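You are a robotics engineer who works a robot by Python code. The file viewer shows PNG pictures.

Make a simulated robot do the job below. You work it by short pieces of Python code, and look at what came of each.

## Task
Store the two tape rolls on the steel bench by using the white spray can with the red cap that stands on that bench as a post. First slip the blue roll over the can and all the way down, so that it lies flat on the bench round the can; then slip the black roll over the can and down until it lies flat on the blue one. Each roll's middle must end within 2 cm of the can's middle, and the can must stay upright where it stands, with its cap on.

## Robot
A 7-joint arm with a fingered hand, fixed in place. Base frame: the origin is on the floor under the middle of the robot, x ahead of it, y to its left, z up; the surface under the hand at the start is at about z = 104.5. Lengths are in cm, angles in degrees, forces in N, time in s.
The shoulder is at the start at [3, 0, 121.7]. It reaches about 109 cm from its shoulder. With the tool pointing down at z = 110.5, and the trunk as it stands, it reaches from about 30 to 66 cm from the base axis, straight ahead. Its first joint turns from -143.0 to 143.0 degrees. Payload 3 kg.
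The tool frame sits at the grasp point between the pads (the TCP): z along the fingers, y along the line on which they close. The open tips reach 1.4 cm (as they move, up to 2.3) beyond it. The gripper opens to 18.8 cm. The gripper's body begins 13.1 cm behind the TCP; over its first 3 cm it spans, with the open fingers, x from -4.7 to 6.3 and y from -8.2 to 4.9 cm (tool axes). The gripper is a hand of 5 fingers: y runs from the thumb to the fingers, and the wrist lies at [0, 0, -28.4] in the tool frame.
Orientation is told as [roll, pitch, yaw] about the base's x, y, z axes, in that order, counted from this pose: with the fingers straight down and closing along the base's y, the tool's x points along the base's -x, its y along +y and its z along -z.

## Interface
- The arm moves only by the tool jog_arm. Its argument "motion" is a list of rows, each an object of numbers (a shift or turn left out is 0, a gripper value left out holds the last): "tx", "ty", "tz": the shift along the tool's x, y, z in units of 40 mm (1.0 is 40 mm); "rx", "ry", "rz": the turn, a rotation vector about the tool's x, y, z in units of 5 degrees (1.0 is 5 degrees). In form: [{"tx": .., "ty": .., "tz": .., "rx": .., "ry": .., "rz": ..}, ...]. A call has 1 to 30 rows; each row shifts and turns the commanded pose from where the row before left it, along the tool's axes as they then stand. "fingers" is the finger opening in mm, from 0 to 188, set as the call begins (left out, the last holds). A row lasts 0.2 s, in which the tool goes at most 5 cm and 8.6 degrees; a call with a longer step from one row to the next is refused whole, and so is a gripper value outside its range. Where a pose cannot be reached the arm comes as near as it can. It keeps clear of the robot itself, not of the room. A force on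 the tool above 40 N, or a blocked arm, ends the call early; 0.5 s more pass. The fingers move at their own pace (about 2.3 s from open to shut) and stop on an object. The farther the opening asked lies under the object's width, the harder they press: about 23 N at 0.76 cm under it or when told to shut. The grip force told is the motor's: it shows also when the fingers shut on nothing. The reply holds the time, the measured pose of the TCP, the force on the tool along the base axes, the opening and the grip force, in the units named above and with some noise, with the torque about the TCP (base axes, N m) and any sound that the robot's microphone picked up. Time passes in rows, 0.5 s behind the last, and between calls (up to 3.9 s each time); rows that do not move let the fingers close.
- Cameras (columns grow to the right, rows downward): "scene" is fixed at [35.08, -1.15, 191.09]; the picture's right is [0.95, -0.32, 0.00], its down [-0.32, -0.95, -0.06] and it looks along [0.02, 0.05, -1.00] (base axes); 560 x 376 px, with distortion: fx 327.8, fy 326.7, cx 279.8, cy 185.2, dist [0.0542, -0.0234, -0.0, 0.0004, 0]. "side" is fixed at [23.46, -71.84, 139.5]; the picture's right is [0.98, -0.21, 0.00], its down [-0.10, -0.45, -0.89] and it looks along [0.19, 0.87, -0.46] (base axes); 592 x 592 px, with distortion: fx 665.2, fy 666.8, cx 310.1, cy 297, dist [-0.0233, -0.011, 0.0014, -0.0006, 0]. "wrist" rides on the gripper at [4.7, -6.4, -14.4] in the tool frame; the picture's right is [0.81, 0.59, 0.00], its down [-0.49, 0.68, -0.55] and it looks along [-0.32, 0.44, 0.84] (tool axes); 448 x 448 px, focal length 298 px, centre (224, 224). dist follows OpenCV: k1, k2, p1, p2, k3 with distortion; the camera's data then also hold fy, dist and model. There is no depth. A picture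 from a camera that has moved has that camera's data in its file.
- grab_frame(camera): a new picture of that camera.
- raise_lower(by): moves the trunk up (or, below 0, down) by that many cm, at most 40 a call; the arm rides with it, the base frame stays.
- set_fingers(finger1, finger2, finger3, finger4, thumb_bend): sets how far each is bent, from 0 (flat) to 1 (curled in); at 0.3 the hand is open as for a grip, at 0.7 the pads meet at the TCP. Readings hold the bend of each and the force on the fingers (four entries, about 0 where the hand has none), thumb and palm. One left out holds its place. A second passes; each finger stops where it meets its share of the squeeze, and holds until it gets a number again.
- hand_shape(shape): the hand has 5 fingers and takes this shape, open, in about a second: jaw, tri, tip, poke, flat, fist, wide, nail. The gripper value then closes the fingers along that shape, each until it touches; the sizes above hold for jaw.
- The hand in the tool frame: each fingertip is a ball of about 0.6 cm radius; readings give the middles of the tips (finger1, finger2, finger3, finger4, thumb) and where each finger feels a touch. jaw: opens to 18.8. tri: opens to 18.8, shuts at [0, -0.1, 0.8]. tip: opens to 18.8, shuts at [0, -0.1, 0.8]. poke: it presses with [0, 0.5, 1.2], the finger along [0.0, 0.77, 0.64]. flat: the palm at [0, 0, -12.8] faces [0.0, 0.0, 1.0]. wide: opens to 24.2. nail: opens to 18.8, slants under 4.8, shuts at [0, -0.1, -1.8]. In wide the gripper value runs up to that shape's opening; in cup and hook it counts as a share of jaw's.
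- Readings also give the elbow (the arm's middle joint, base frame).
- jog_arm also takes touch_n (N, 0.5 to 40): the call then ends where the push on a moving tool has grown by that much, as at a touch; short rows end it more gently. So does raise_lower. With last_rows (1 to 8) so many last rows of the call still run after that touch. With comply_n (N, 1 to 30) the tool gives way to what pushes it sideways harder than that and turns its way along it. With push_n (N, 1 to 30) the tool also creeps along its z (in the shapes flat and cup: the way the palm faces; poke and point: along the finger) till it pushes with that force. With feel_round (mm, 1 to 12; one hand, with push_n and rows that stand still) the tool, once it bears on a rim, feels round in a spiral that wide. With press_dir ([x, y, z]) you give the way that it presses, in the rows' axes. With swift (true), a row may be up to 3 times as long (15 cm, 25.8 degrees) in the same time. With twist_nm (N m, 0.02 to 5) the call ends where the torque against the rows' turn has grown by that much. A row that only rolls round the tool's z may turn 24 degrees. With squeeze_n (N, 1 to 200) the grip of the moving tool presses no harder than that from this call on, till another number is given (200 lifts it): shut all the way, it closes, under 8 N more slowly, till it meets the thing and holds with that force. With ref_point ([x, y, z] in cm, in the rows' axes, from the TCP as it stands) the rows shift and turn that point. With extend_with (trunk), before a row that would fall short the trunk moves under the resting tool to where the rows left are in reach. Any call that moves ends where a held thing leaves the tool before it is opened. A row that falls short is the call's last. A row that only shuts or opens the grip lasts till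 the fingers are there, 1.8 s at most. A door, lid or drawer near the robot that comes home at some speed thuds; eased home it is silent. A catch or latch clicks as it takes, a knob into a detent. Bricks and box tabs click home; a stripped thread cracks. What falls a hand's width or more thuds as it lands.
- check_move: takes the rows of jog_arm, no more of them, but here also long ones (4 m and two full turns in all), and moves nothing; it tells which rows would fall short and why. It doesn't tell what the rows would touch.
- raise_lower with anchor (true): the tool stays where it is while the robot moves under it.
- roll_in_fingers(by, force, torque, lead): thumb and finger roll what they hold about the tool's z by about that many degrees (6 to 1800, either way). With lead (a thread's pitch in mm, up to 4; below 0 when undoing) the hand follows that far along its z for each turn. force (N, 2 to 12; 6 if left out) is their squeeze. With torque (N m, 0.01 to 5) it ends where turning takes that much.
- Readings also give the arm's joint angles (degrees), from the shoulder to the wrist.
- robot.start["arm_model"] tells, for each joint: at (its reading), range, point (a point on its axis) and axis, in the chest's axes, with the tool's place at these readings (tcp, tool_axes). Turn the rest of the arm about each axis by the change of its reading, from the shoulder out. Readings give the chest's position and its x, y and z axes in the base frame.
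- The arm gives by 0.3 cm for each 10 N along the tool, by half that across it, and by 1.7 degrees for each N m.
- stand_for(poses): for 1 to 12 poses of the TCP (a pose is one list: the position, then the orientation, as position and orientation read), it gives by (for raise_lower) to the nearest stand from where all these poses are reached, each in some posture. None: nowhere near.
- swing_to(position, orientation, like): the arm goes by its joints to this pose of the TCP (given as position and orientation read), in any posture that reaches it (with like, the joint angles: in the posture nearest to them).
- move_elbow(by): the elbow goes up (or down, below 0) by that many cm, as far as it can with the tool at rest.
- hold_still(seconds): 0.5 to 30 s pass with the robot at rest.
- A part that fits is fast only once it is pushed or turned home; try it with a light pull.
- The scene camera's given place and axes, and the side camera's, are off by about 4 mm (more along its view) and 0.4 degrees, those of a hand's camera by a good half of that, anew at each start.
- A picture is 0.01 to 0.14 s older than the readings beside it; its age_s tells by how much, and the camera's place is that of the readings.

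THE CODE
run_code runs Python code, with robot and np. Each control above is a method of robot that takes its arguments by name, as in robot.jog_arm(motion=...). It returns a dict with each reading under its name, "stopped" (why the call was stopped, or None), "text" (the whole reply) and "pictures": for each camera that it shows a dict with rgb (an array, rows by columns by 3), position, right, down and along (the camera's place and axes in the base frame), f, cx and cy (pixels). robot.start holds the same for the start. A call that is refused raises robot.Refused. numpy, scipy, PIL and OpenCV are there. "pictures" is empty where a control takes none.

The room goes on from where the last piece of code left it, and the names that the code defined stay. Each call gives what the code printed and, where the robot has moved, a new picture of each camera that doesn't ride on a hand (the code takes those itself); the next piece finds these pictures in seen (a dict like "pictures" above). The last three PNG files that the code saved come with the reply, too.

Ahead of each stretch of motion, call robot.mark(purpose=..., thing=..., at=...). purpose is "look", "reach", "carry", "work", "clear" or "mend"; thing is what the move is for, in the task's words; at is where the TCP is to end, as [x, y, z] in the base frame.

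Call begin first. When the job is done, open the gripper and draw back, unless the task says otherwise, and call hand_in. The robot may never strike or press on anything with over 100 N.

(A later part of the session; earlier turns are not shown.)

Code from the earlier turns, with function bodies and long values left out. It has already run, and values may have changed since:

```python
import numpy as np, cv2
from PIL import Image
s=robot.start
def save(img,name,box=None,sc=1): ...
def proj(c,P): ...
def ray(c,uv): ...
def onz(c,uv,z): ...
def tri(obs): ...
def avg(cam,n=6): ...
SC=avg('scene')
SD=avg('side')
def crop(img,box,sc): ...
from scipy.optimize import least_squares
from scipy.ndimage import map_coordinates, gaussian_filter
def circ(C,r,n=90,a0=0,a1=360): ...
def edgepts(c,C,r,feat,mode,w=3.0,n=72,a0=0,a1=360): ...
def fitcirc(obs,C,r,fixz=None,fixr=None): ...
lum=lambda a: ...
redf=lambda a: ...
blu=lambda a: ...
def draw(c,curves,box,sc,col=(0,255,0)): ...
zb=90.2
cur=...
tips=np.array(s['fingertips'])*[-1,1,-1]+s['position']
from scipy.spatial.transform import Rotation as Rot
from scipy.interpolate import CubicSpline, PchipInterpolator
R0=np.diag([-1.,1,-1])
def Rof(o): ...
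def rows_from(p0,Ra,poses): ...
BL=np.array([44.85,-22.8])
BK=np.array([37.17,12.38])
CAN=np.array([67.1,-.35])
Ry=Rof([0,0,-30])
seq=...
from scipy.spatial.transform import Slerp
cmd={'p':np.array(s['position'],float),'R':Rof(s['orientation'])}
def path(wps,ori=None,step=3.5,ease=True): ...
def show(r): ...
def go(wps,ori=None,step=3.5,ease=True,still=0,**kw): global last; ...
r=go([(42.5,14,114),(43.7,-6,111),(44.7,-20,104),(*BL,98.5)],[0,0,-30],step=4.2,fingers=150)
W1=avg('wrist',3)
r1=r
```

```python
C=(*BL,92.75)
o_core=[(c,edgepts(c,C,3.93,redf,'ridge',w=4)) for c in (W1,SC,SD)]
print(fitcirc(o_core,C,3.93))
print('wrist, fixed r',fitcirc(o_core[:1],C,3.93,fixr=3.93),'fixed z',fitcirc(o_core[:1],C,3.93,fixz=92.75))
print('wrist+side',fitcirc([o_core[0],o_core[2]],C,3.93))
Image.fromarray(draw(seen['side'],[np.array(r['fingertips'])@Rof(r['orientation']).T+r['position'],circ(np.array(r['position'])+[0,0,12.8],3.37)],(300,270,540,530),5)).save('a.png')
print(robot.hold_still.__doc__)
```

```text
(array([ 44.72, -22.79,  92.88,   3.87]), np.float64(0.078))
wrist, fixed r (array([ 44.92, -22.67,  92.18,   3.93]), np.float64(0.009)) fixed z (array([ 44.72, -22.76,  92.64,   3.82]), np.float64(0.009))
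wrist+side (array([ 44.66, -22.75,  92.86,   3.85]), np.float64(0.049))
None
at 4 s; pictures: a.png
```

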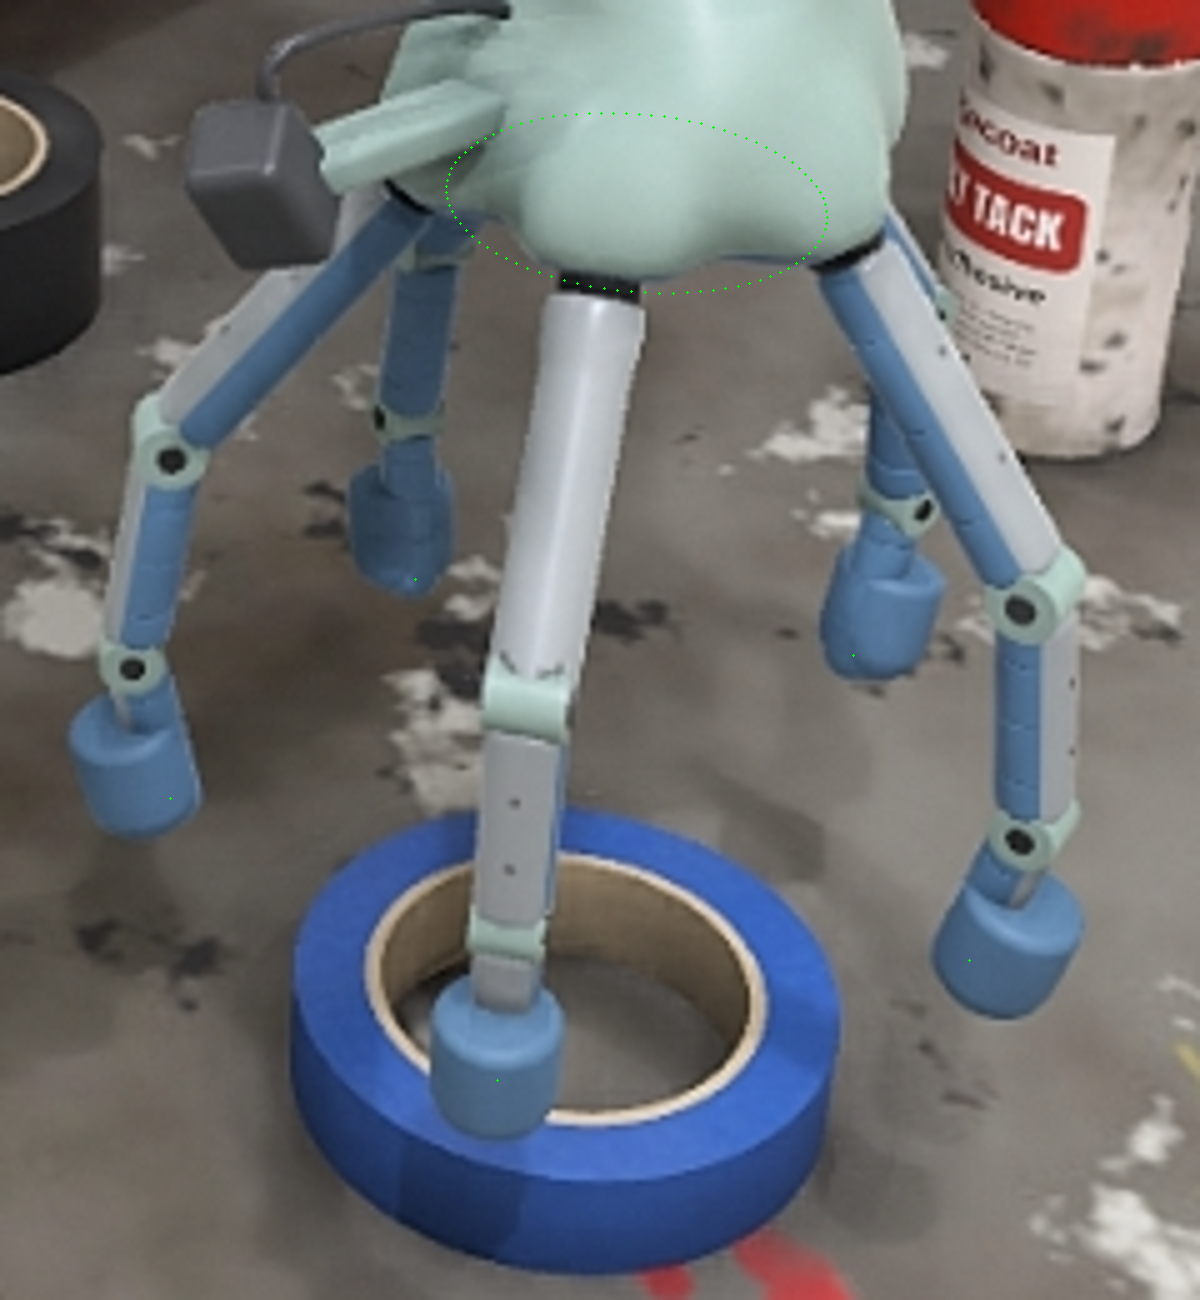

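```python
def sync(r=None):
    r=r or last
    cmd['p']=np.array(r['position'],float);cmd['R']=Rof(r['orientation'])
sync()
r=go([(44.8,-22.73,92.45)],[0,0,-30],step=2.5,fingers=135)
W2=avg('wrist',3);r2=r
C=(44.8,-22.73,92.45)
o2=(W2,edgepts(W2,C,3.9,redf,'ridge',w=6))
print('stereo wrist',fitcirc([o_core[0],o2],C,3.9), fitcirc([o2],C,3.9,fixr=3.92))
Image.fromarray(draw(W2,[circ(C,3.9),circ(C,5.6)],(0,0,448,448),2)).save('a.png')
S2=avg('side',2)
Image.fromarray(draw(S2,[np.array(r['fingertips'])@Rof(r['orientation']).T+r['position']],(300,300,540,540),5)).save('b.png')
```

```text
clock: 5.6
position: [45.07, -22.81, 93.4]
orientation: [-0.1, -2.8, -30.3]
wrist_force: [-4.7, -1.3, 23.3]
moment: [-0.85, -1.08, -0.28]
width: 12.63
gripper_force: 0.1
shape: jaw
bend: [0.41, 0.41, 0.45, 0.45, 0.43]
finger forces: [0.0, 0.1, 8.4, 18.7, 0.1, 0.0]
fingertips: [[6.95, -2.32, 0.72], [4.27, 6.0, 0.83], [-3.9, 5.24, 0.77], [-6.28, -1.99, 0.62], [0.02, -7.33, 0.84]]
touch: [-, -, [-3.74, 5.86, 1.07], [-6.39, -2.25, 1.25], -]
joint angles: [19.6, 20.4, 9.6, 22.8, -21.7, 8.5, -76.8]
elbow: [36.02, -19.25, 143.72]
joints allow a turn about the tool's z of: [270.0, -90.0]
trunk travel left (down, up): [-32.5, 16.5]
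chest position: [-0.25, 0.04, 130.16]
chest axes: [[1.0, 0.0, 0.0011], [0.0, 1.0, -0.0005], [-0.0011, 0.0005, 1.0]]
stereo wrist (array([ 44.62, -22.81,  93.01,   3.77]), np.float64(0.018)) (array([ 44.79, -22.74,  92.54,   3.9 ]), np.float64(0.215))
at 6 s; pictures: scene, side, a.png, b.png
```

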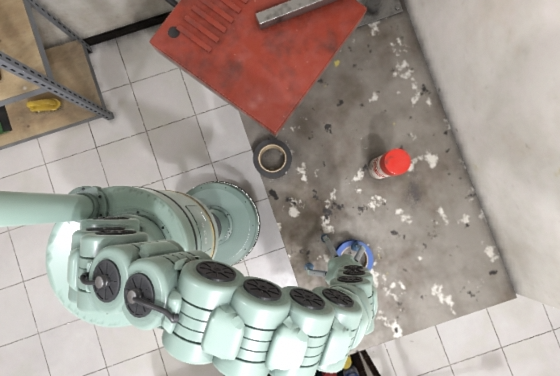

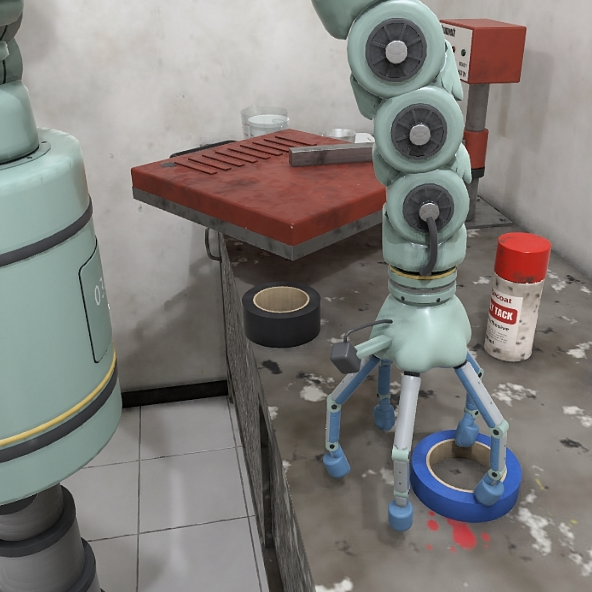

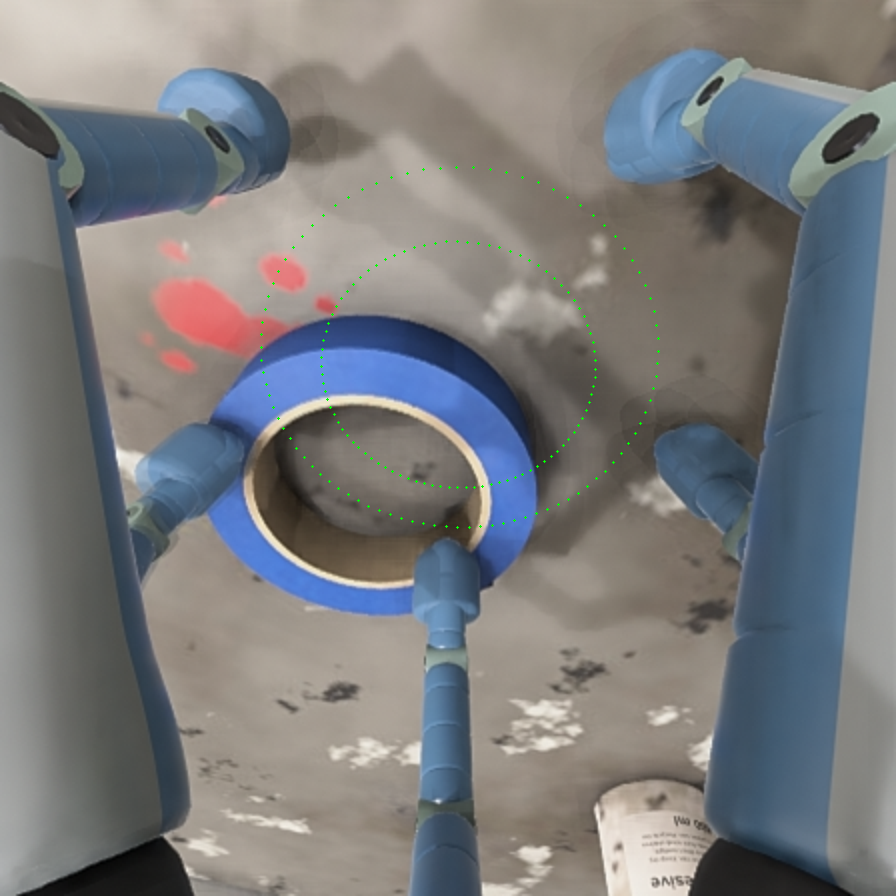

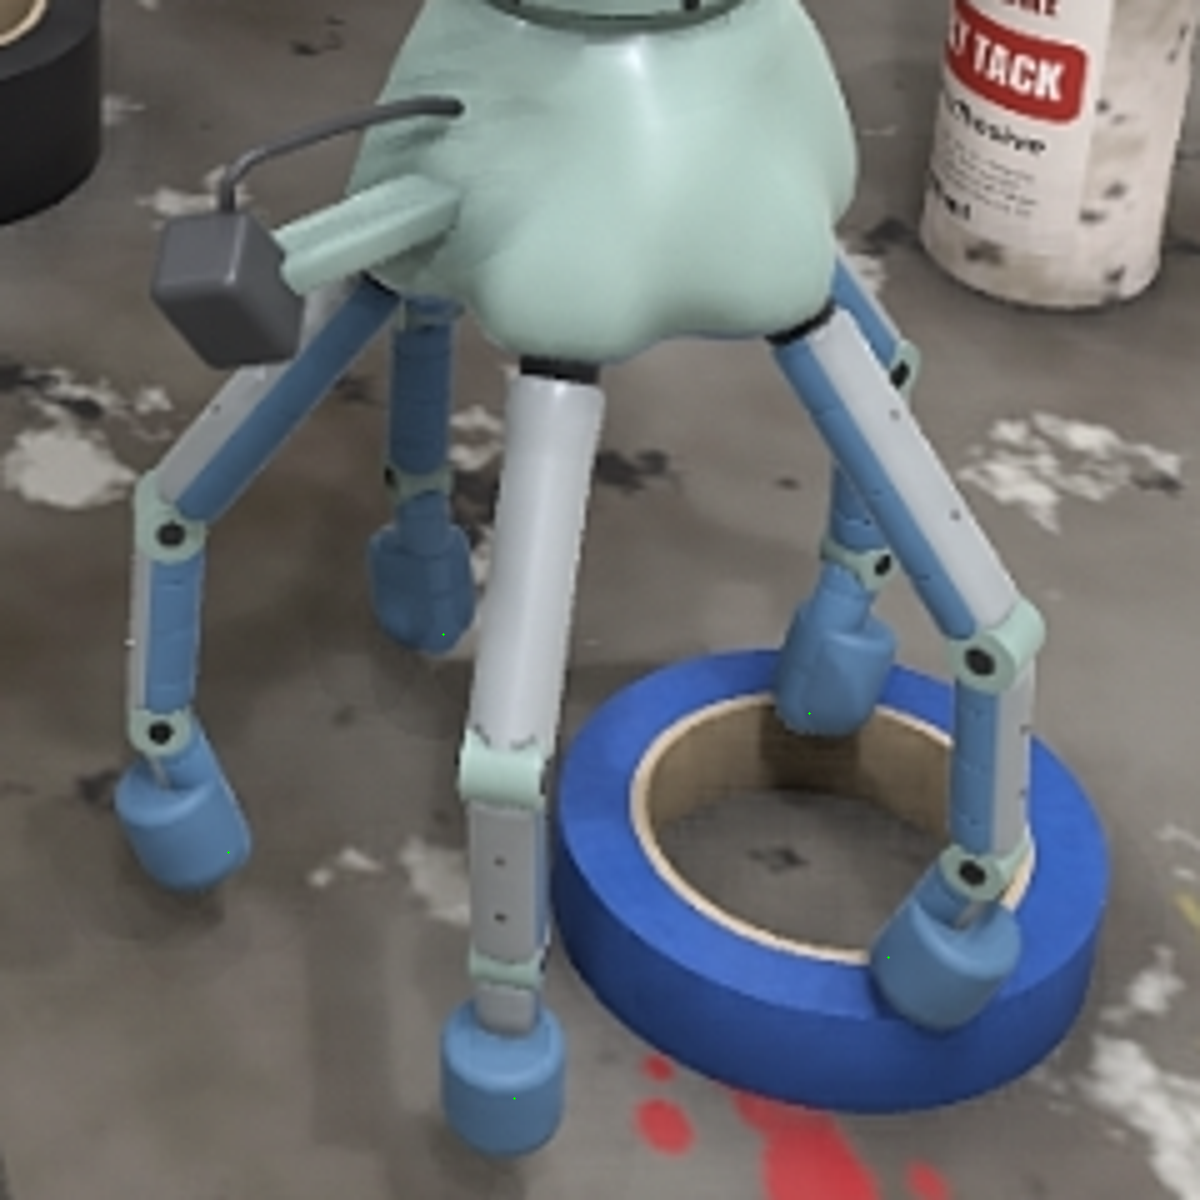

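```python
Rm=Rof(r2['orientation'])
print('touch pts',np.array([[-3.74,5.86,1.07],[-6.39,-2.25,1.25]])@Rm.T+r2['position'])
print('tips',np.array(r2['fingertips'])@Rm.T+r2['position'])
C0=onz(S2,[(300+832/5,300+828/5)],92.75)[0];print(C0)
C=C0
for it in range(2):
    oS=(S2,edgepts(S2,C,3.9,redf,'ridge',w=5));f=fitcirc([oS],C,3.9,fixz=92.75);print('side',f);C=(f[0][0],f[0][1],92.75)
for it in range(2):
    oW=(W2,edgepts(W2,C,3.9,redf,'ridge',w=7));f=fitcirc([oW],C,3.9,fixr=3.92);print('wrist',f);C=f[0][:3]
print('wrist z=92.4',fitcirc([oW],C,3.9,fixz=92.4))
SC2=avg('scene',2)
for name,C,rr,f,m in [('black core',(37.2,12.44,94.9),3.95,lum,'ridge'),('cap',(67.03,-.47,106.45),3.3,redf,'fall')]:
    print(name,[fitcirc([(c,edgepts(c,C,rr,f,m))],C,rr,fixz=C[2]) for c in (SC2,S2)])
```

```text
touch pts [[ 51.29638976 -19.66342606  92.50376179]
 [ 49.49677991 -28.00531399  92.46756656]]
tips [[ 37.93562488 -21.32952419  92.3453991 ]
 [ 44.44958093 -15.49983863  92.35194418]
 [ 51.10912703 -20.27148598  92.81229995]
 [ 49.5070994  -27.70893455  93.09098675]
 [ 41.38871995 -29.1502544   92.57280511]]
[ 50.1548154  -23.78691354  92.75      ]
side (array([ 50.21, -23.54,  92.8 ,   3.94]), np.float64(0.036))
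side (array([ 50.22, -23.5 ,  92.75,   3.94]), np.float64(0.025))
wrist (array([ 50.28, -23.55,  92.41,   3.9 ]), np.float64(0.029))
wrist (array([ 50.33, -23.55,  92.36,   3.9 ]), np.float64(0.023))
wrist z=92.4 (array([ 50.3 , -23.56, -15.5 ,   3.91]), np.float64(0.023))
black core [(array([37.18, 12.31, 94.9 ,  3.92]), np.float64(0.016)), (array([37.15, 12.57, 94.9 ,  3.9 ]), np.float64(0.023))]
cap [(array([ 67.26,  -0.47, 106.54,   3.37]), np.float64(0.038)), (array([ 67.01,  -0.2 , 106.45,   3.37]), np.float64(0.028))]
at 6 s; pictures: none, as the robot has not moved
```

```python
print(cmd, r2['stopped'])
BL=np.array([50.3,-23.57])
robot.mark(purpose='mend',thing='blue tape roll',at=[50.3,-23.57,96.0])
r=go([(44.8,-22.73,95.6)],[0,0,-30],step=1.6,ease=False)
r=go([(47.5,-23.15,96.3),(*BL,96.0)],[0,0,-30],step=2.5,fingers=150)
W3=avg('wrist',3);r3=r
C=(*BL,92.45)
for it in range(2):
    o3=(W3,edgepts(W3,C,3.9,redf,'ridge',w=7));f=fitcirc([o3],C,3.9,fixz=92.45);print('wrist',f,fitcirc([o3],C,3.9,fixr=3.91));C=(f[0][0],f[0][1],92.45)
Image.fromarray(draw(W3,[circ(C,3.9),circ(C,5.6)],(0,0,448,448),2)).save('a.png')
```

```text
{'p': array([ 44.8 , -22.73,  92.45]), 'R': array([[-8.66025404e-01,  5.00000000e-01, -4.09650027e-19],
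       [ 5.00000000e-01,  8.66025404e-01, -3.39214080e-19],
       [ 1.85160290e-19, -4.98593024e-19, -1.00000000e+00]])} None
clock: 6.7
position: [44.98, -22.65, 95.76]
orientation: [0.1, -0.3, -29.9]
wrist_force: [0.2, 0.1, 0.9]
moment: [0.03, 0.01, 0.03]
width: 13.73
gripper_force: 0.0
shape: jaw
bend: [0.41, 0.41, 0.41, 0.41, 0.4]
finger forces: [0.1, 0.1, 0.1, 0.0, 0.1, 0.0]
fingertips: [[6.95, -2.32, 0.72], [4.27, 6.0, 0.83], [-4.3, 6.03, 0.91], [-7.01, -2.3, 0.8], [0.02, -7.33, 0.84]]
joint angles: [18.5, 19.5, 10.9, 22.1, -20.9, 10.9, -79.4]
elbow: [35.35, -19.44, 145.45]
joints allow a turn about the tool's z of: [270.0, -90.0]
trunk travel left (down, up): [-32.5, 16.5]
chest position: [-0.07, -0.03, 130.13]
chest axes: [[1.0, 0.0, -0.0002], [0.0, 1.0, 0.0001], [0.0002, -0.0001, 1.0]]
clock: 8.1
position: [50.64, -23.64, 96.19]
orientation: [0.1, -0.2, -29.9]
wrist_force: [-0.2, -1.3, 0.1]
moment: [-0.02, 0.02, -0.01]
width: 14.72
gripper_force: 0.0
shape: jaw
bend: [0.38, 0.38, 0.38, 0.38, 0.39]
finger forces: [0.0, 0.0, 0.0, 0.0, 0.1, 0.1]
fingertips: [[7.67, -2.52, 0.68], [4.78, 6.59, 0.78], [-4.75, 6.63, 0.84], [-7.74, -2.52, 0.81], [0.08, -8.14, 0.75]]
joint angles: [11.4, 22.0, 13.0, 16.6, -14.4, 15.3, -85.3]
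elbow: [38.57, -17.84, 143.62]
joints allow a turn about the tool's z of: [270.0, -80.0]
trunk travel left (down, up): [-32.5, 16.5]
chest position: [-0.08, -0.01, 130.14]
chest axes: [[1.0, 0.0, 0.0], [0.0, 1.0, 0.0], [0.0, 0.0, 1.0]]
wrist (array([ 50.23, -23.43,  92.45,   4.02]), np.float64(0.266)) (array([ 50.02, -23.54,  93.04,   3.9 ]), np.float64(0.257))
wrist (array([ 50.25, -23.36,  92.34,   4.11]), np.float64(0.199)) (array([ 49.85, -23.55,  93.67,   3.9 ]), np.float64(0.144))
at 8 s; pictures: scene, side, a.png
```

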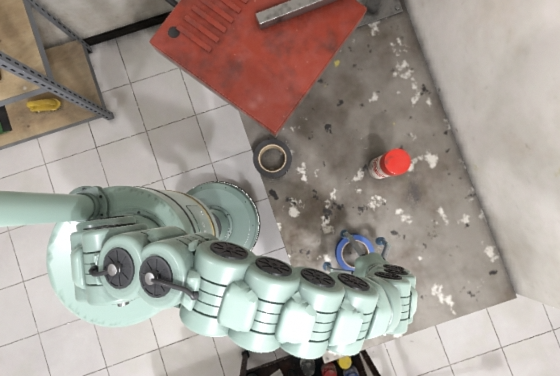

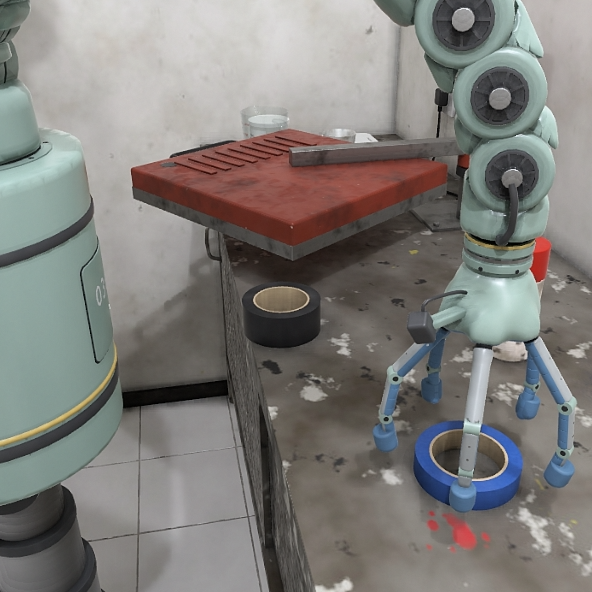

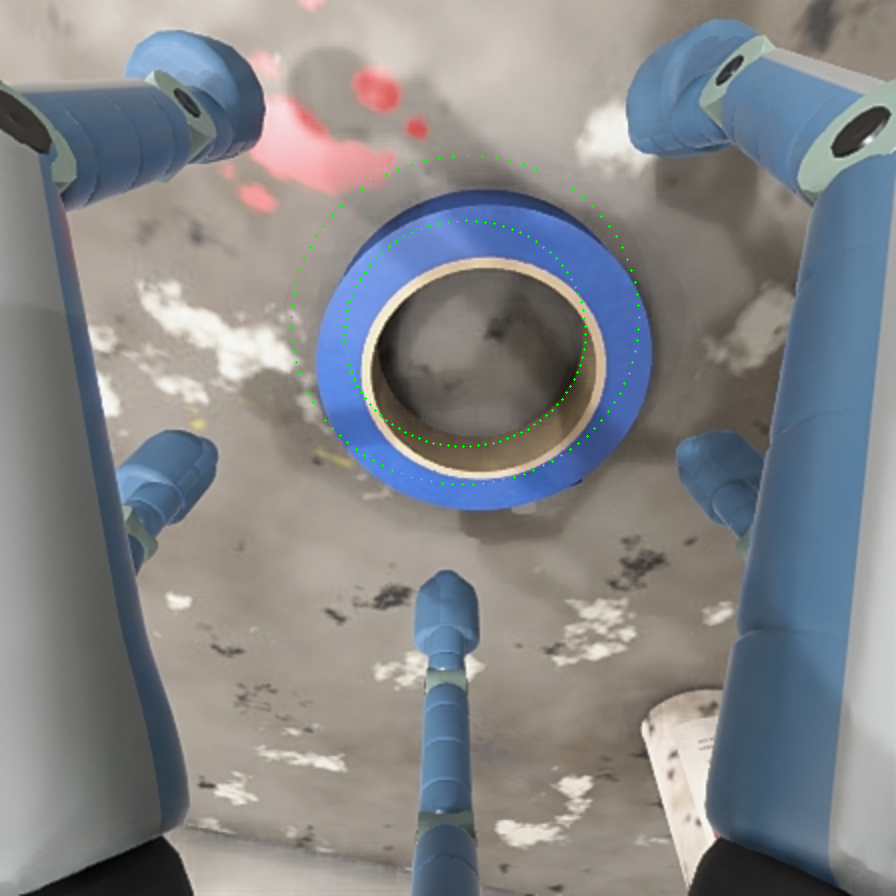

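```python
def fitloop(c,C,r,feat,mode,z=None,ws=(8,4,3),fixr=None,**kw):
    C=np.array(C,float)
    for w in ws:
        o=(c,edgepts(c,C,r,feat,mode,w=w,**kw))
        f=fitcirc([o],C,r,fixz=z,fixr=fixr)
        C=np.array([f[0][0],f[0][1],z if z is not None else f[0][2]])
        if fixr is None: r=f[0][3]
    return C,r,f[1],len(o[1]),o
W3=avg('wrist',3);S3=avg('side',2)
C0=onz(W3,[(484/2,367/2)],92.45)[0];print(C0)
fw=fitloop(W3,C0,3.9,redf,'ridge',z=92.45);print(fw[:4])
print(fitloop(W3,C0,3.91,redf,'ridge',fixr=3.91)[:4])
print(fitloop(S3,fw[0]+[0,0,.3],3.9,redf,'ridge',z=92.75,ws=(4,3))[:4])
print(W3['position'],r3['pictures']['wrist']['position'] if 'wrist' in r3['pictures'] else None, r3['pictures'].keys())
```

```text
[ 50.7013526 -22.3953918  92.45     ]
(array([ 51.16, -22.23,  92.45]), np.float64(3.87), np.float64(0.012), 71)
(array([ 51.23, -22.19,  92.28]), 3.91, np.float64(0.012), 72)
(array([ 51.09, -22.04,  92.75]), np.float64(3.91), np.float64(0.017), 67)
[ 43.33 -26.97 110.6 ] None dict_keys([])
at 8 s; pictures: none, as the robot has not moved
```

```python
BL=np.array([51.15,-22.2])
sync(r3)
robot.mark(purpose='reach',thing='blue tape roll',at=[51.15,-22.2,92.45])
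r=go([(51.08,-22.4,94.9),(*BL,93.8),(*BL,92.45)],[0,0,-30],step=1.0,ease=False,touch_n=5)
W4=avg('wrist',3);r4=r
fw=fitloop(W4,(*BL,92.45),3.9,redf,'ridge',z=92.45);print(fw[:4])
print(fitloop(W4,fw[0],3.89,redf,'ridge',fixr=3.89)[:4])
Image.fromarray(draw(W4,[circ(fw[0],3.9),circ(fw[0],5.6)],(0,0,448,448),2)).save('a.png')
```

```text
clock: 10.3
position: [51.1, -22.05, 92.52]
orientation: [0.1, -0.2, -29.9]
wrist_force: [1.2, 0.4, 0.3]
moment: [0.01, 0.0, 0.01]
width: 14.72
gripper_force: 0.0
shape: jaw
bend: [0.38, 0.38, 0.38, 0.38, 0.39]
finger forces: [0.0, 0.0, 0.0, 0.0, 0.0, 0.0]
fingertips: [[7.67, -2.52, 0.68], [4.78, 6.59, 0.78], [-4.75, 6.63, 0.84], [-7.74, -2.52, 0.81], [0.08, -8.14, 0.75]]
joint angles: [9.7, 23.7, 12.8, 16.4, -12.1, 14.0, -85.1]
elbow: [39.83, -17.02, 140.69]
joints allow a turn about the tool's z of: [270.0, -80.0]
trunk travel left (down, up): [-32.5, 16.5]
chest position: [-0.09, -0.01, 130.14]
chest axes: [[1.0, 0.0, 0.0], [0.0, 1.0, 0.0], [0.0, 0.0, 1.0]]
(array([ 51.02, -22.17,  92.45]), np.float64(3.84), np.float64(0.011), 70)
(array([ 51.11, -22.13,  92.26]), 3.89, np.float64(0.012), 70)
at 10 s; pictures: scene, side, a.png
```

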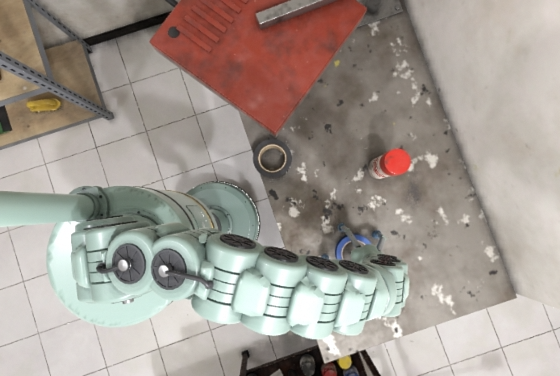

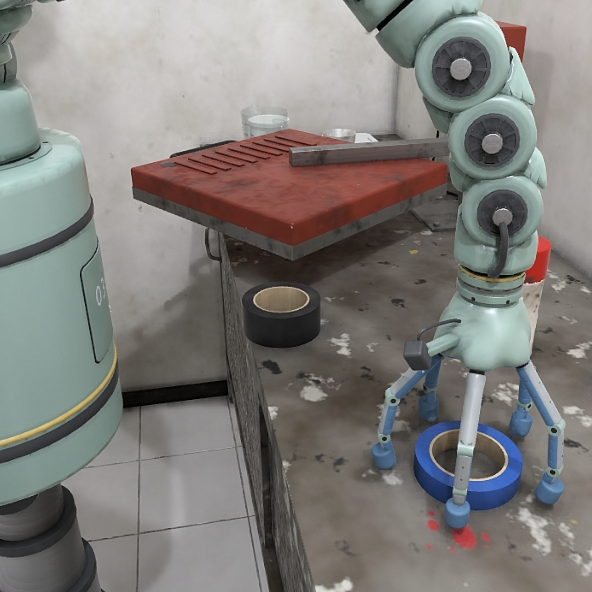

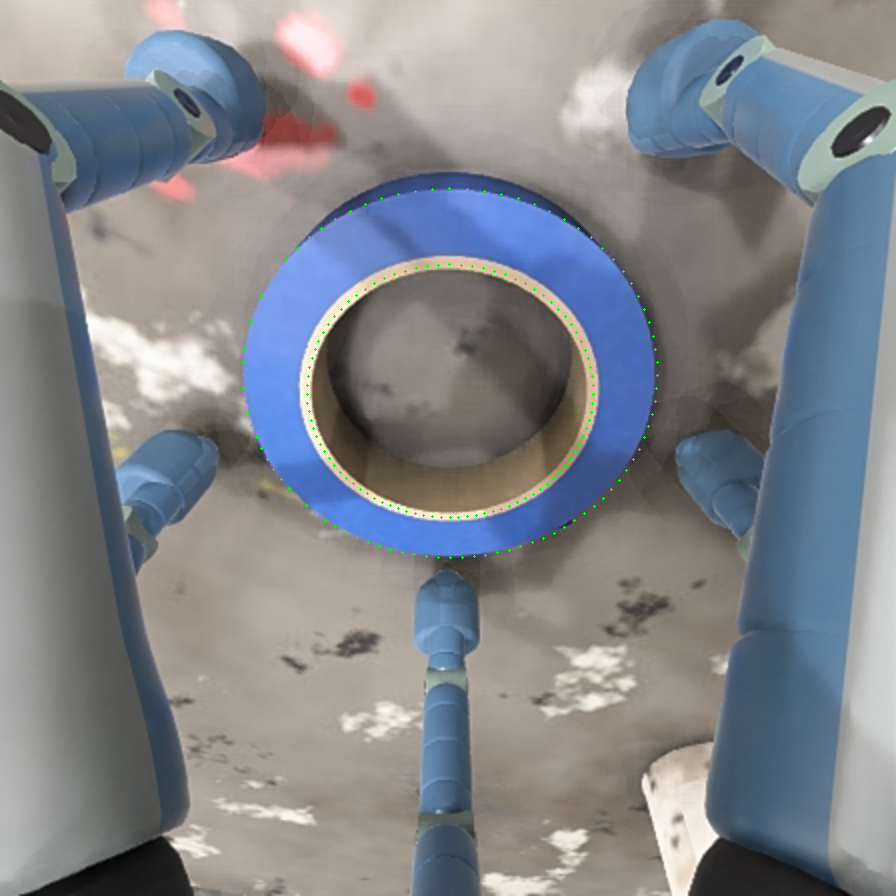

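```python
r=robot.jog_arm(motion=[{'tx':0}],fingers=0,squeeze_n=16);last=r
print(r['text'])
W5=avg('wrist',3);r5=r
fw=fitloop(W5,(*BL,92.45),3.9,redf,'ridge',z=92.45);print(fw[:4])
Image.fromarray(draw(W5,[circ(fw[0],3.9),circ(fw[0],5.6)],(0,0,448,448),2)).save('a.png')
Image.fromarray(crop(avg('side',2)['rgb'],(360,300,592,540),5)).save('b.png')
```

```text
clock: 13.2
position: [51.09, -22.05, 92.49]
orientation: [0.1, -0.2, -29.9]
wrist_force: [0.3, 0.1, 0.2]
mean force: [0.01, 0.22, 0.06]
moment: [0.03, 0.02, 0.05]
width: 10.08
gripper_force: 15.8
shape: jaw
bend: [0.49, 0.47, 0.47, 0.48, 0.49]
finger forces: [13.4, 14.0, 15.0, 14.0, 14.1, 0.0]
fingertips: [[5.2, -1.72, 0.71], [3.49, 4.77, 0.58], [-3.69, 4.93, 0.7], [-5.7, -1.82, 0.75], [-0.04, -5.49, 0.69]]
touch: [[4.94, -1.54, 0.77], [3.23, 4.66, 0.72], [-3.34, 4.66, 0.72], [-5.36, -1.84, 0.78], [-0.08, -5.23, 0.73]]
joint angles: [9.6, 23.7, 12.8, 16.4, -12.1, 14.0, -85.1]
elbow: [39.83, -17.02, 140.69]
joints allow a turn about the tool's z of: [270.0, -80.0]
trunk travel left (down, up): [-32.5, 16.5]
chest position: [-0.09, -0.01, 130.14]
chest axes: [[1.0, 0.0, 0.0], [0.0, 1.0, 0.0], [0.0, 0.0, 1.0]]
(array([ 51.06, -22.19,  92.45]), np.float64(3.85), np.float64(0.014), 69)
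at 13 s; pictures: scene, side, a.png, b.png
```

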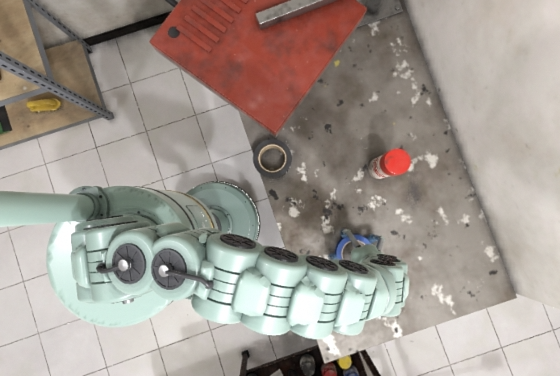

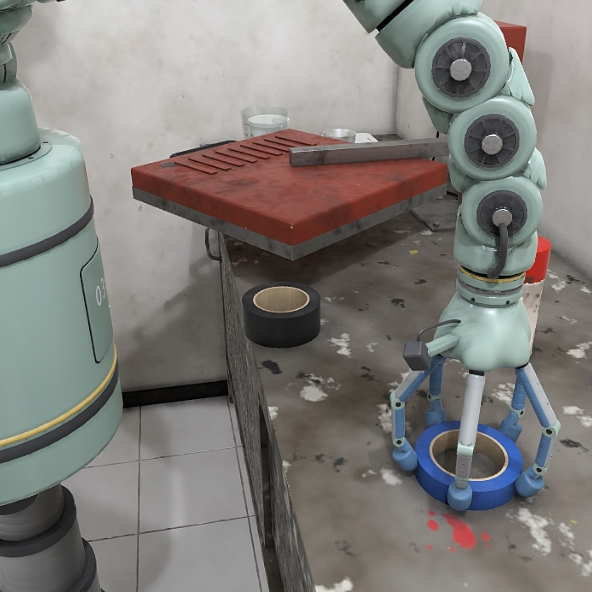

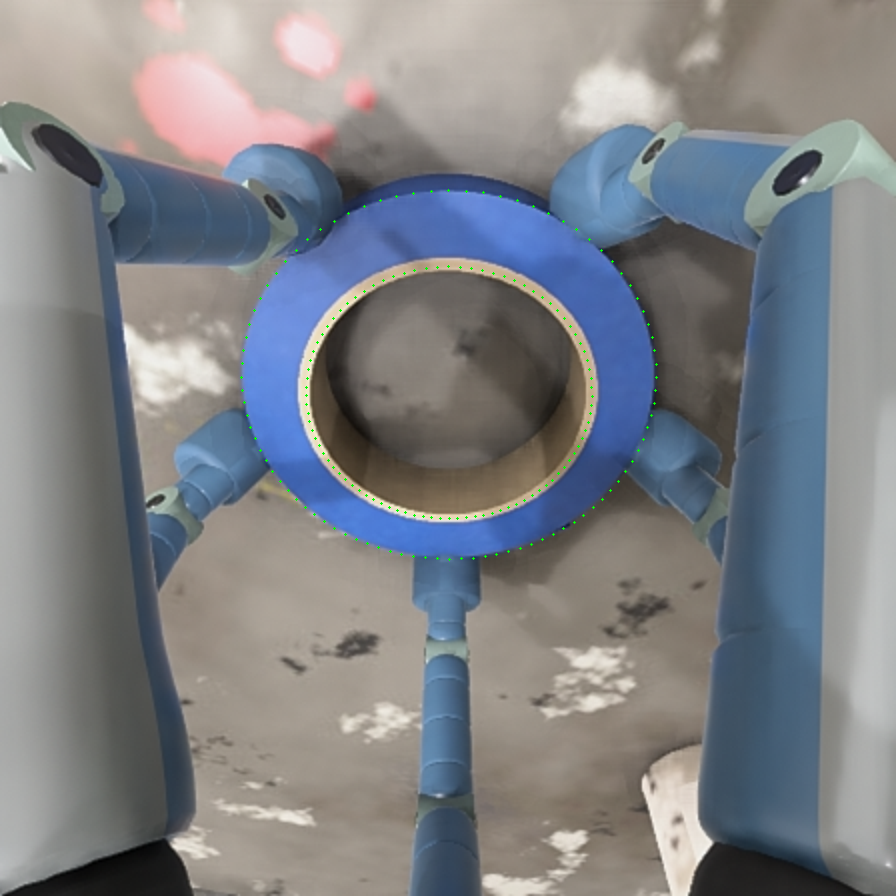

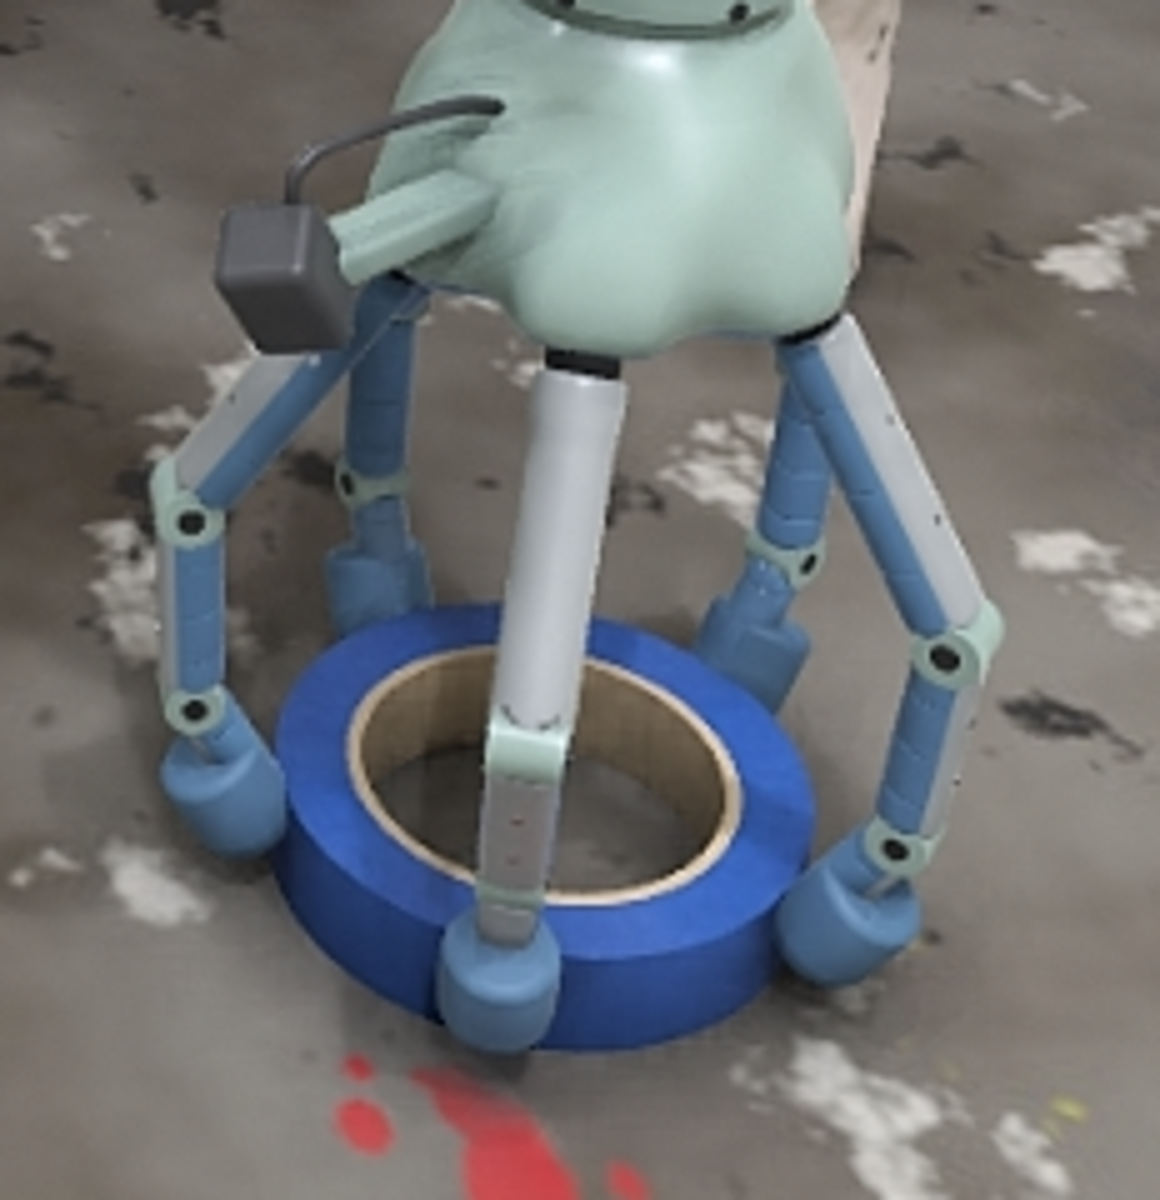

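```python
robot.mark(purpose='carry',thing='blue tape roll',at=[67.1,-0.35,94.3])
sync(r5)
r=go([(51.3,-21.8,96.5),(54,-18.2,106.5),(59.5,-10.7,111.6),(65,-3.2,111.6),(*CAN,110.6)],[0,0,-30],step=3.0,still=2)
W6=avg('wrist',3);S6=avg('side',3);r6=r
Image.fromarray(draw(W6,[circ((*CAN,106.2),3.37)],(0,0,448,448),2)).save('a.png')
Image.fromarray(crop(S6['rgb'],(440,100,592,380),4)).save('b.png')
```

```text
clock: 17.1
position: [67.19, -0.24, 110.41]
orientation: [-0.5, 0.4, -30.5]
wrist_force: [-0.6, -0.3, -1.4]
mean force: [-0.18, -0.15, -0.68]
moment: [-0.03, -0.04, 0.01]
width: 10.06
gripper_force: 15.4
shape: jaw
bend: [0.49, 0.47, 0.47, 0.48, 0.49]
finger forces: [13.1, 13.9, 15.2, 14.2, 14.2, 0.1]
fingertips: [[5.2, -1.72, 0.71], [3.49, 4.77, 0.58], [-3.69, 4.93, 0.7], [-5.7, -1.82, 0.75], [-0.04, -5.49, 0.69]]
touch: [[4.89, -1.57, 0.74], [3.23, 4.55, 0.7], [-3.37, 4.7, 0.72], [-5.29, -1.79, 0.84], [-0.1, -5.28, 0.67]]
joint angles: [-3.8, 28.6, 2.7, -2.5, -0.6, 34.9, -61.2]
elbow: [47.06, 0.28, 143.1]
joints allow a turn about the tool's z of: [230.0, -110.0]
trunk travel left (down, up): [-32.5, 16.5]
chest position: [-0.09, -0.01, 130.14]
chest axes: [[1.0, 0.0, 0.0], [0.0, 1.0, 0.0], [0.0, 0.0, 1.0]]
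at 17 s; pictures: scene, side, a.png, b.png
```

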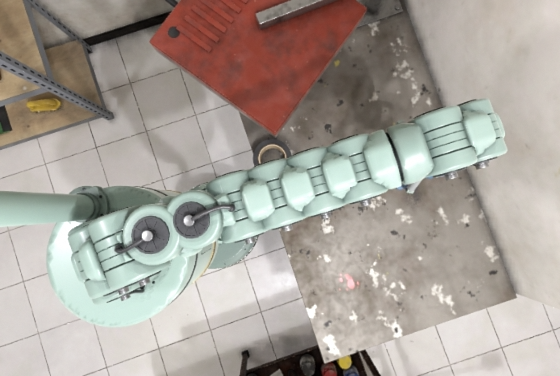

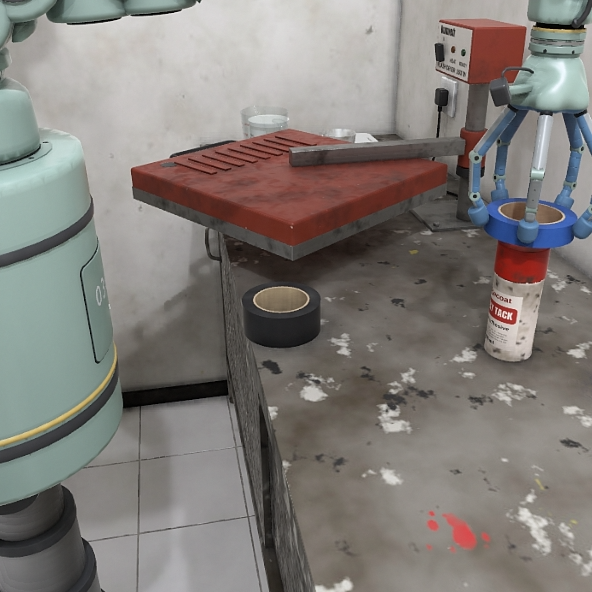

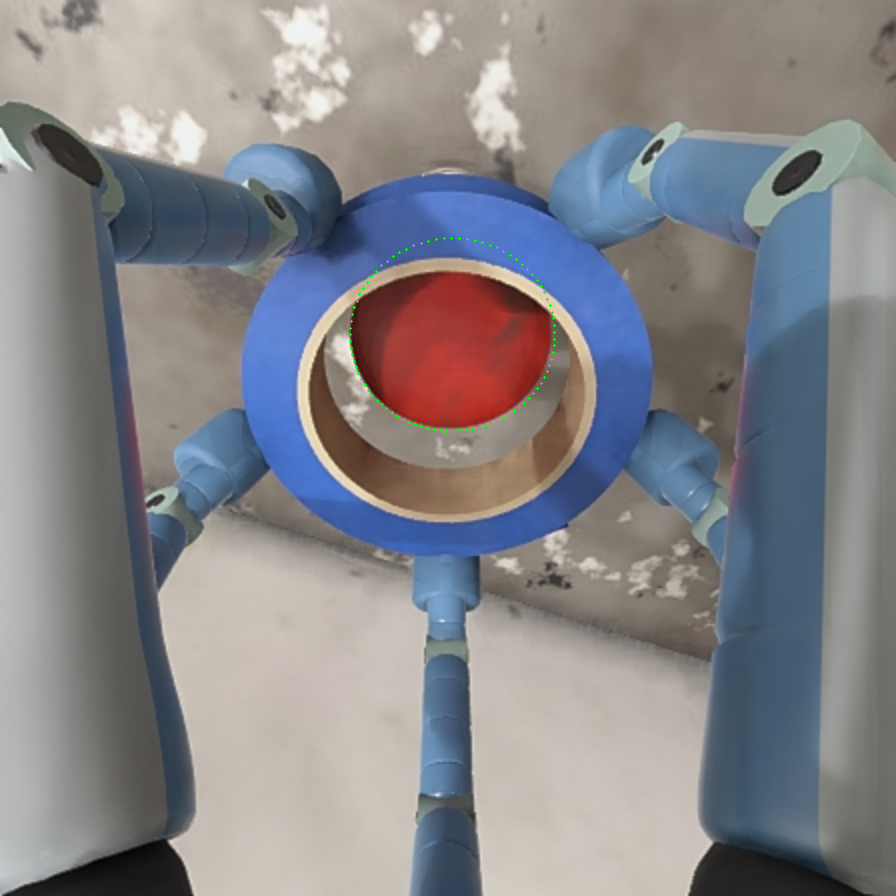

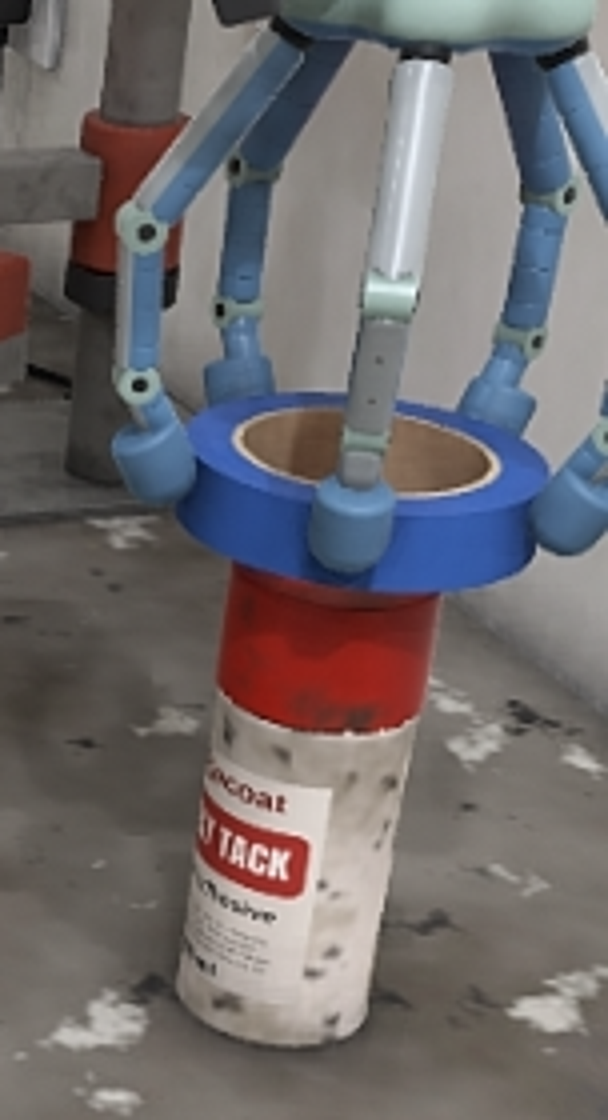

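```python
rg=lambda a:(a[...,0]-a[...,1])/(a.sum(2)+30)*300
def report(W,S,r,ztop_off=-0.1,capz=106.2,rcore=3.87):
    p=np.array(r['position'])
    fr=fitloop(W,(p[0],p[1],p[2]+ztop_off),3.87,lum,'ridge',z=p[2]+ztop_off,ws=(5,3));print('roll wrist',fr[:4])
    print('roll wrist r',fitloop(W,fr[0],rcore,lum,'ridge',fixr=rcore,ws=(3,3))[:4])
    return fr
fr=report(W6,S6,r6)
for z in (106.0,106.2,106.45):
    fc=fitloop(W6,(*CAN,z),3.33,rg,'fall',z=z,ws=(4,3),a0=-80,a1=130);print('cap',fc[:4])
fc=fitloop(W6,(*CAN,106.2),3.33,rg,'fall',z=106.2,ws=(4,3),a0=-80,a1=130)
fs=fitloop(S6,(67.1,-.2,110.65),3.9,redf,'ridge',z=110.65,ws=(3,2));print('roll side',fs[:4],' cap side (67.0,-0.2) at 106.45')
Rm=Rof(r6['orientation'])
T=np.array(r6['fingertips'])
q=least_squares(lambda p:np.hypot(T[:,0]-p[0],T[:,1]-p[1])-p[2],[0,0,6]).x;print('tips circle',q,Rm@[q[0],q[1],.7]+r6['position'])
Image.fromarray(draw(W6,[circ(fc[0],fc[1]),circ(fr[0],fr[1]),circ(fr[0]-[0,0,2.4],3.72)],(110,80,340,290),5)).save('a.png')
print(W6['position'],W6['along'],r6['position'])
```

```text
roll wrist (array([ 67.33,  -0.34, 110.31]), np.float64(3.95), np.float64(0.034), 66)
roll wrist r (array([ 67.27,  -0.37, 110.51]), 3.87, np.float64(0.027), 69)
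cap (array([ 67.16,  -0.37, 106.  ]), np.float64(3.31), np.float64(0.008), 72)
cap (array([ 67.08,  -0.4 , 106.2 ]), np.float64(3.27), np.float64(0.008), 72)
cap (array([ 66.99,  -0.44, 106.45]), np.float64(3.23), np.float64(0.009), 72)
roll side (array([ 66.95,  -0.72, 110.65]), np.float64(3.85), np.float64(0.044), 64)  cap side (67.0,-0.2) at 106.45
tips circle [-0.24882721  0.29276599  5.8098263 ] [ 67.54564965  -0.11681426 109.70575181]
[ 60.1   -3.52 124.74] [ 0.4935  0.2146 -0.8429] [67.19, -0.24, 110.41]
at 17 s; pictures: a.png
```

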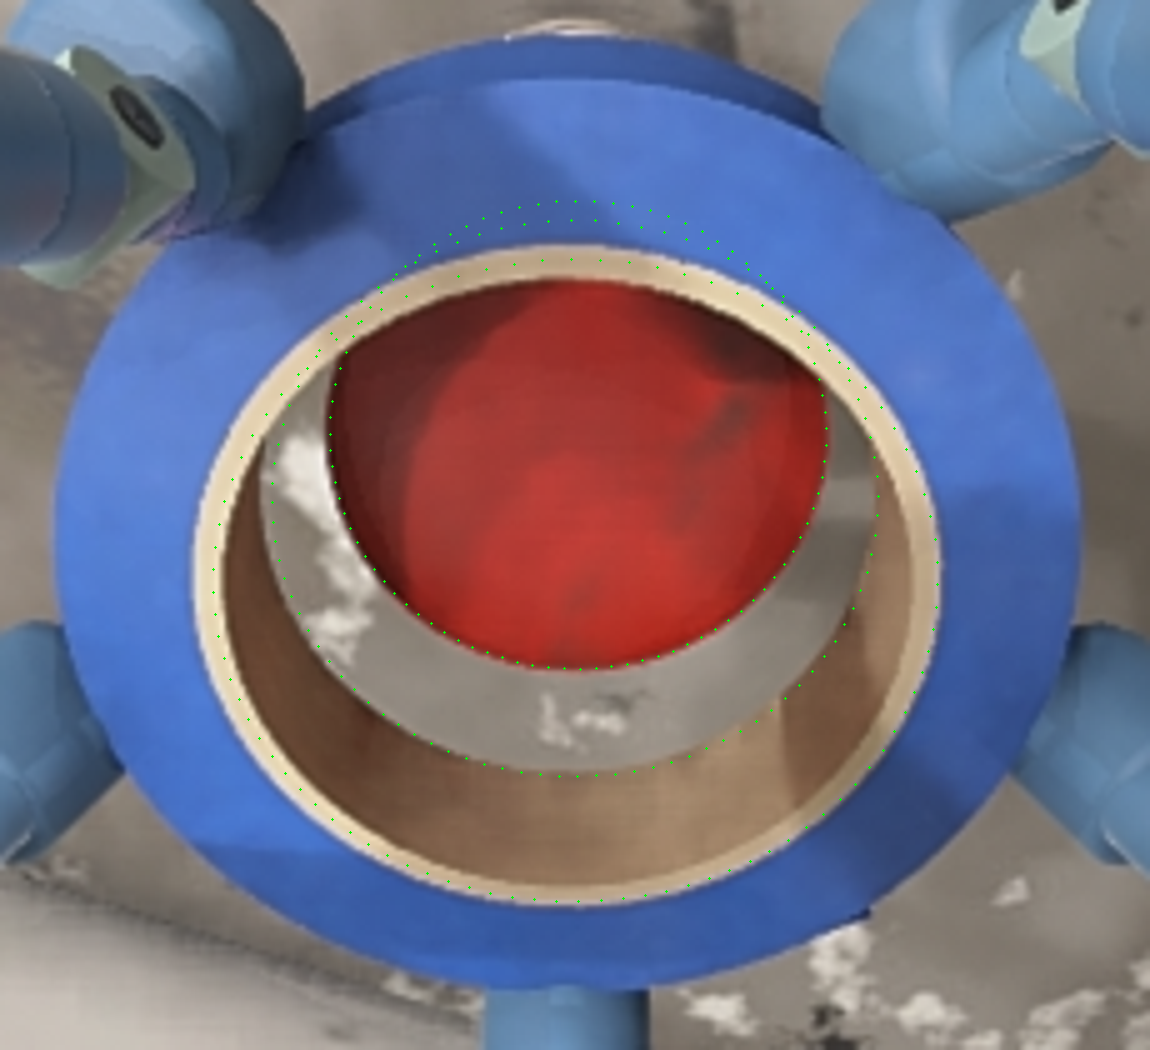

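```python
for W,rr,zz in ((W1,r1,92.42),(W3,r3,92.42),(W4,r4,92.42),(W5,r5,92.42),(W6,r6,110.34)):
    p=np.array(rr['position'])
    c0=(44.75,-22.75,zz) if W is W1 else ((51.15,-22.2,zz) if W is not W6 else (67.2,-.35,zz))
    f=fitloop(W,c0,4.02,blu,'rise',z=zz,ws=(3,2));print(f[:4],'tcp',p)
f=fitloop(W6,(67.2,-.35,110.34),4.02,blu,'rise',z=110.34,ws=(3,2))
print('side',fitloop(S6,(67.1,-.2,110.65),4.05,blu,'rise',z=110.65,ws=(3,2))[:4],fitloop(S6,(67.1,-.2,110.65),4.05,blu,'rise',z=110.8,ws=(3,2))[:4])
print('side start',fitloop(SD,(44.7,-22.6,92.75),4.05,blu,'rise',z=92.75,ws=(3,2))[:4])
```

```text
(array([ 44.83, -22.71,  92.42]), np.float64(4.12), np.float64(0.004), 72) tcp [ 44.57 -22.89  98.35]
(array([ 51.16, -22.24,  92.42]), np.float64(4.12), np.float64(0.003), 72) tcp [ 50.64 -23.64  96.19]
(array([ 51.03, -22.19,  92.42]), np.float64(4.09), np.float64(0.004), 72) tcp [ 51.1  -22.05  92.52]
(array([ 51.07, -22.21,  92.42]), np.float64(4.09), np.float64(0.004), 72) tcp [ 51.09 -22.05  92.49]
(array([ 67.33,  -0.43, 110.34]), np.float64(4.06), np.float64(0.007), 72) tcp [ 67.19  -0.24 110.41]
side (array([ 66.97,  -0.68, 110.65]), np.float64(4.03), np.float64(0.045), 68) (array([ 66.74,  -1.05, 110.8 ]), np.float64(4.01), np.float64(0.047), 68)
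side start (array([ 44.72, -22.62,  92.75]), np.float64(4.09), np.float64(0.008), 72)
at 17 s; pictures: none, as the robot has not moved
```

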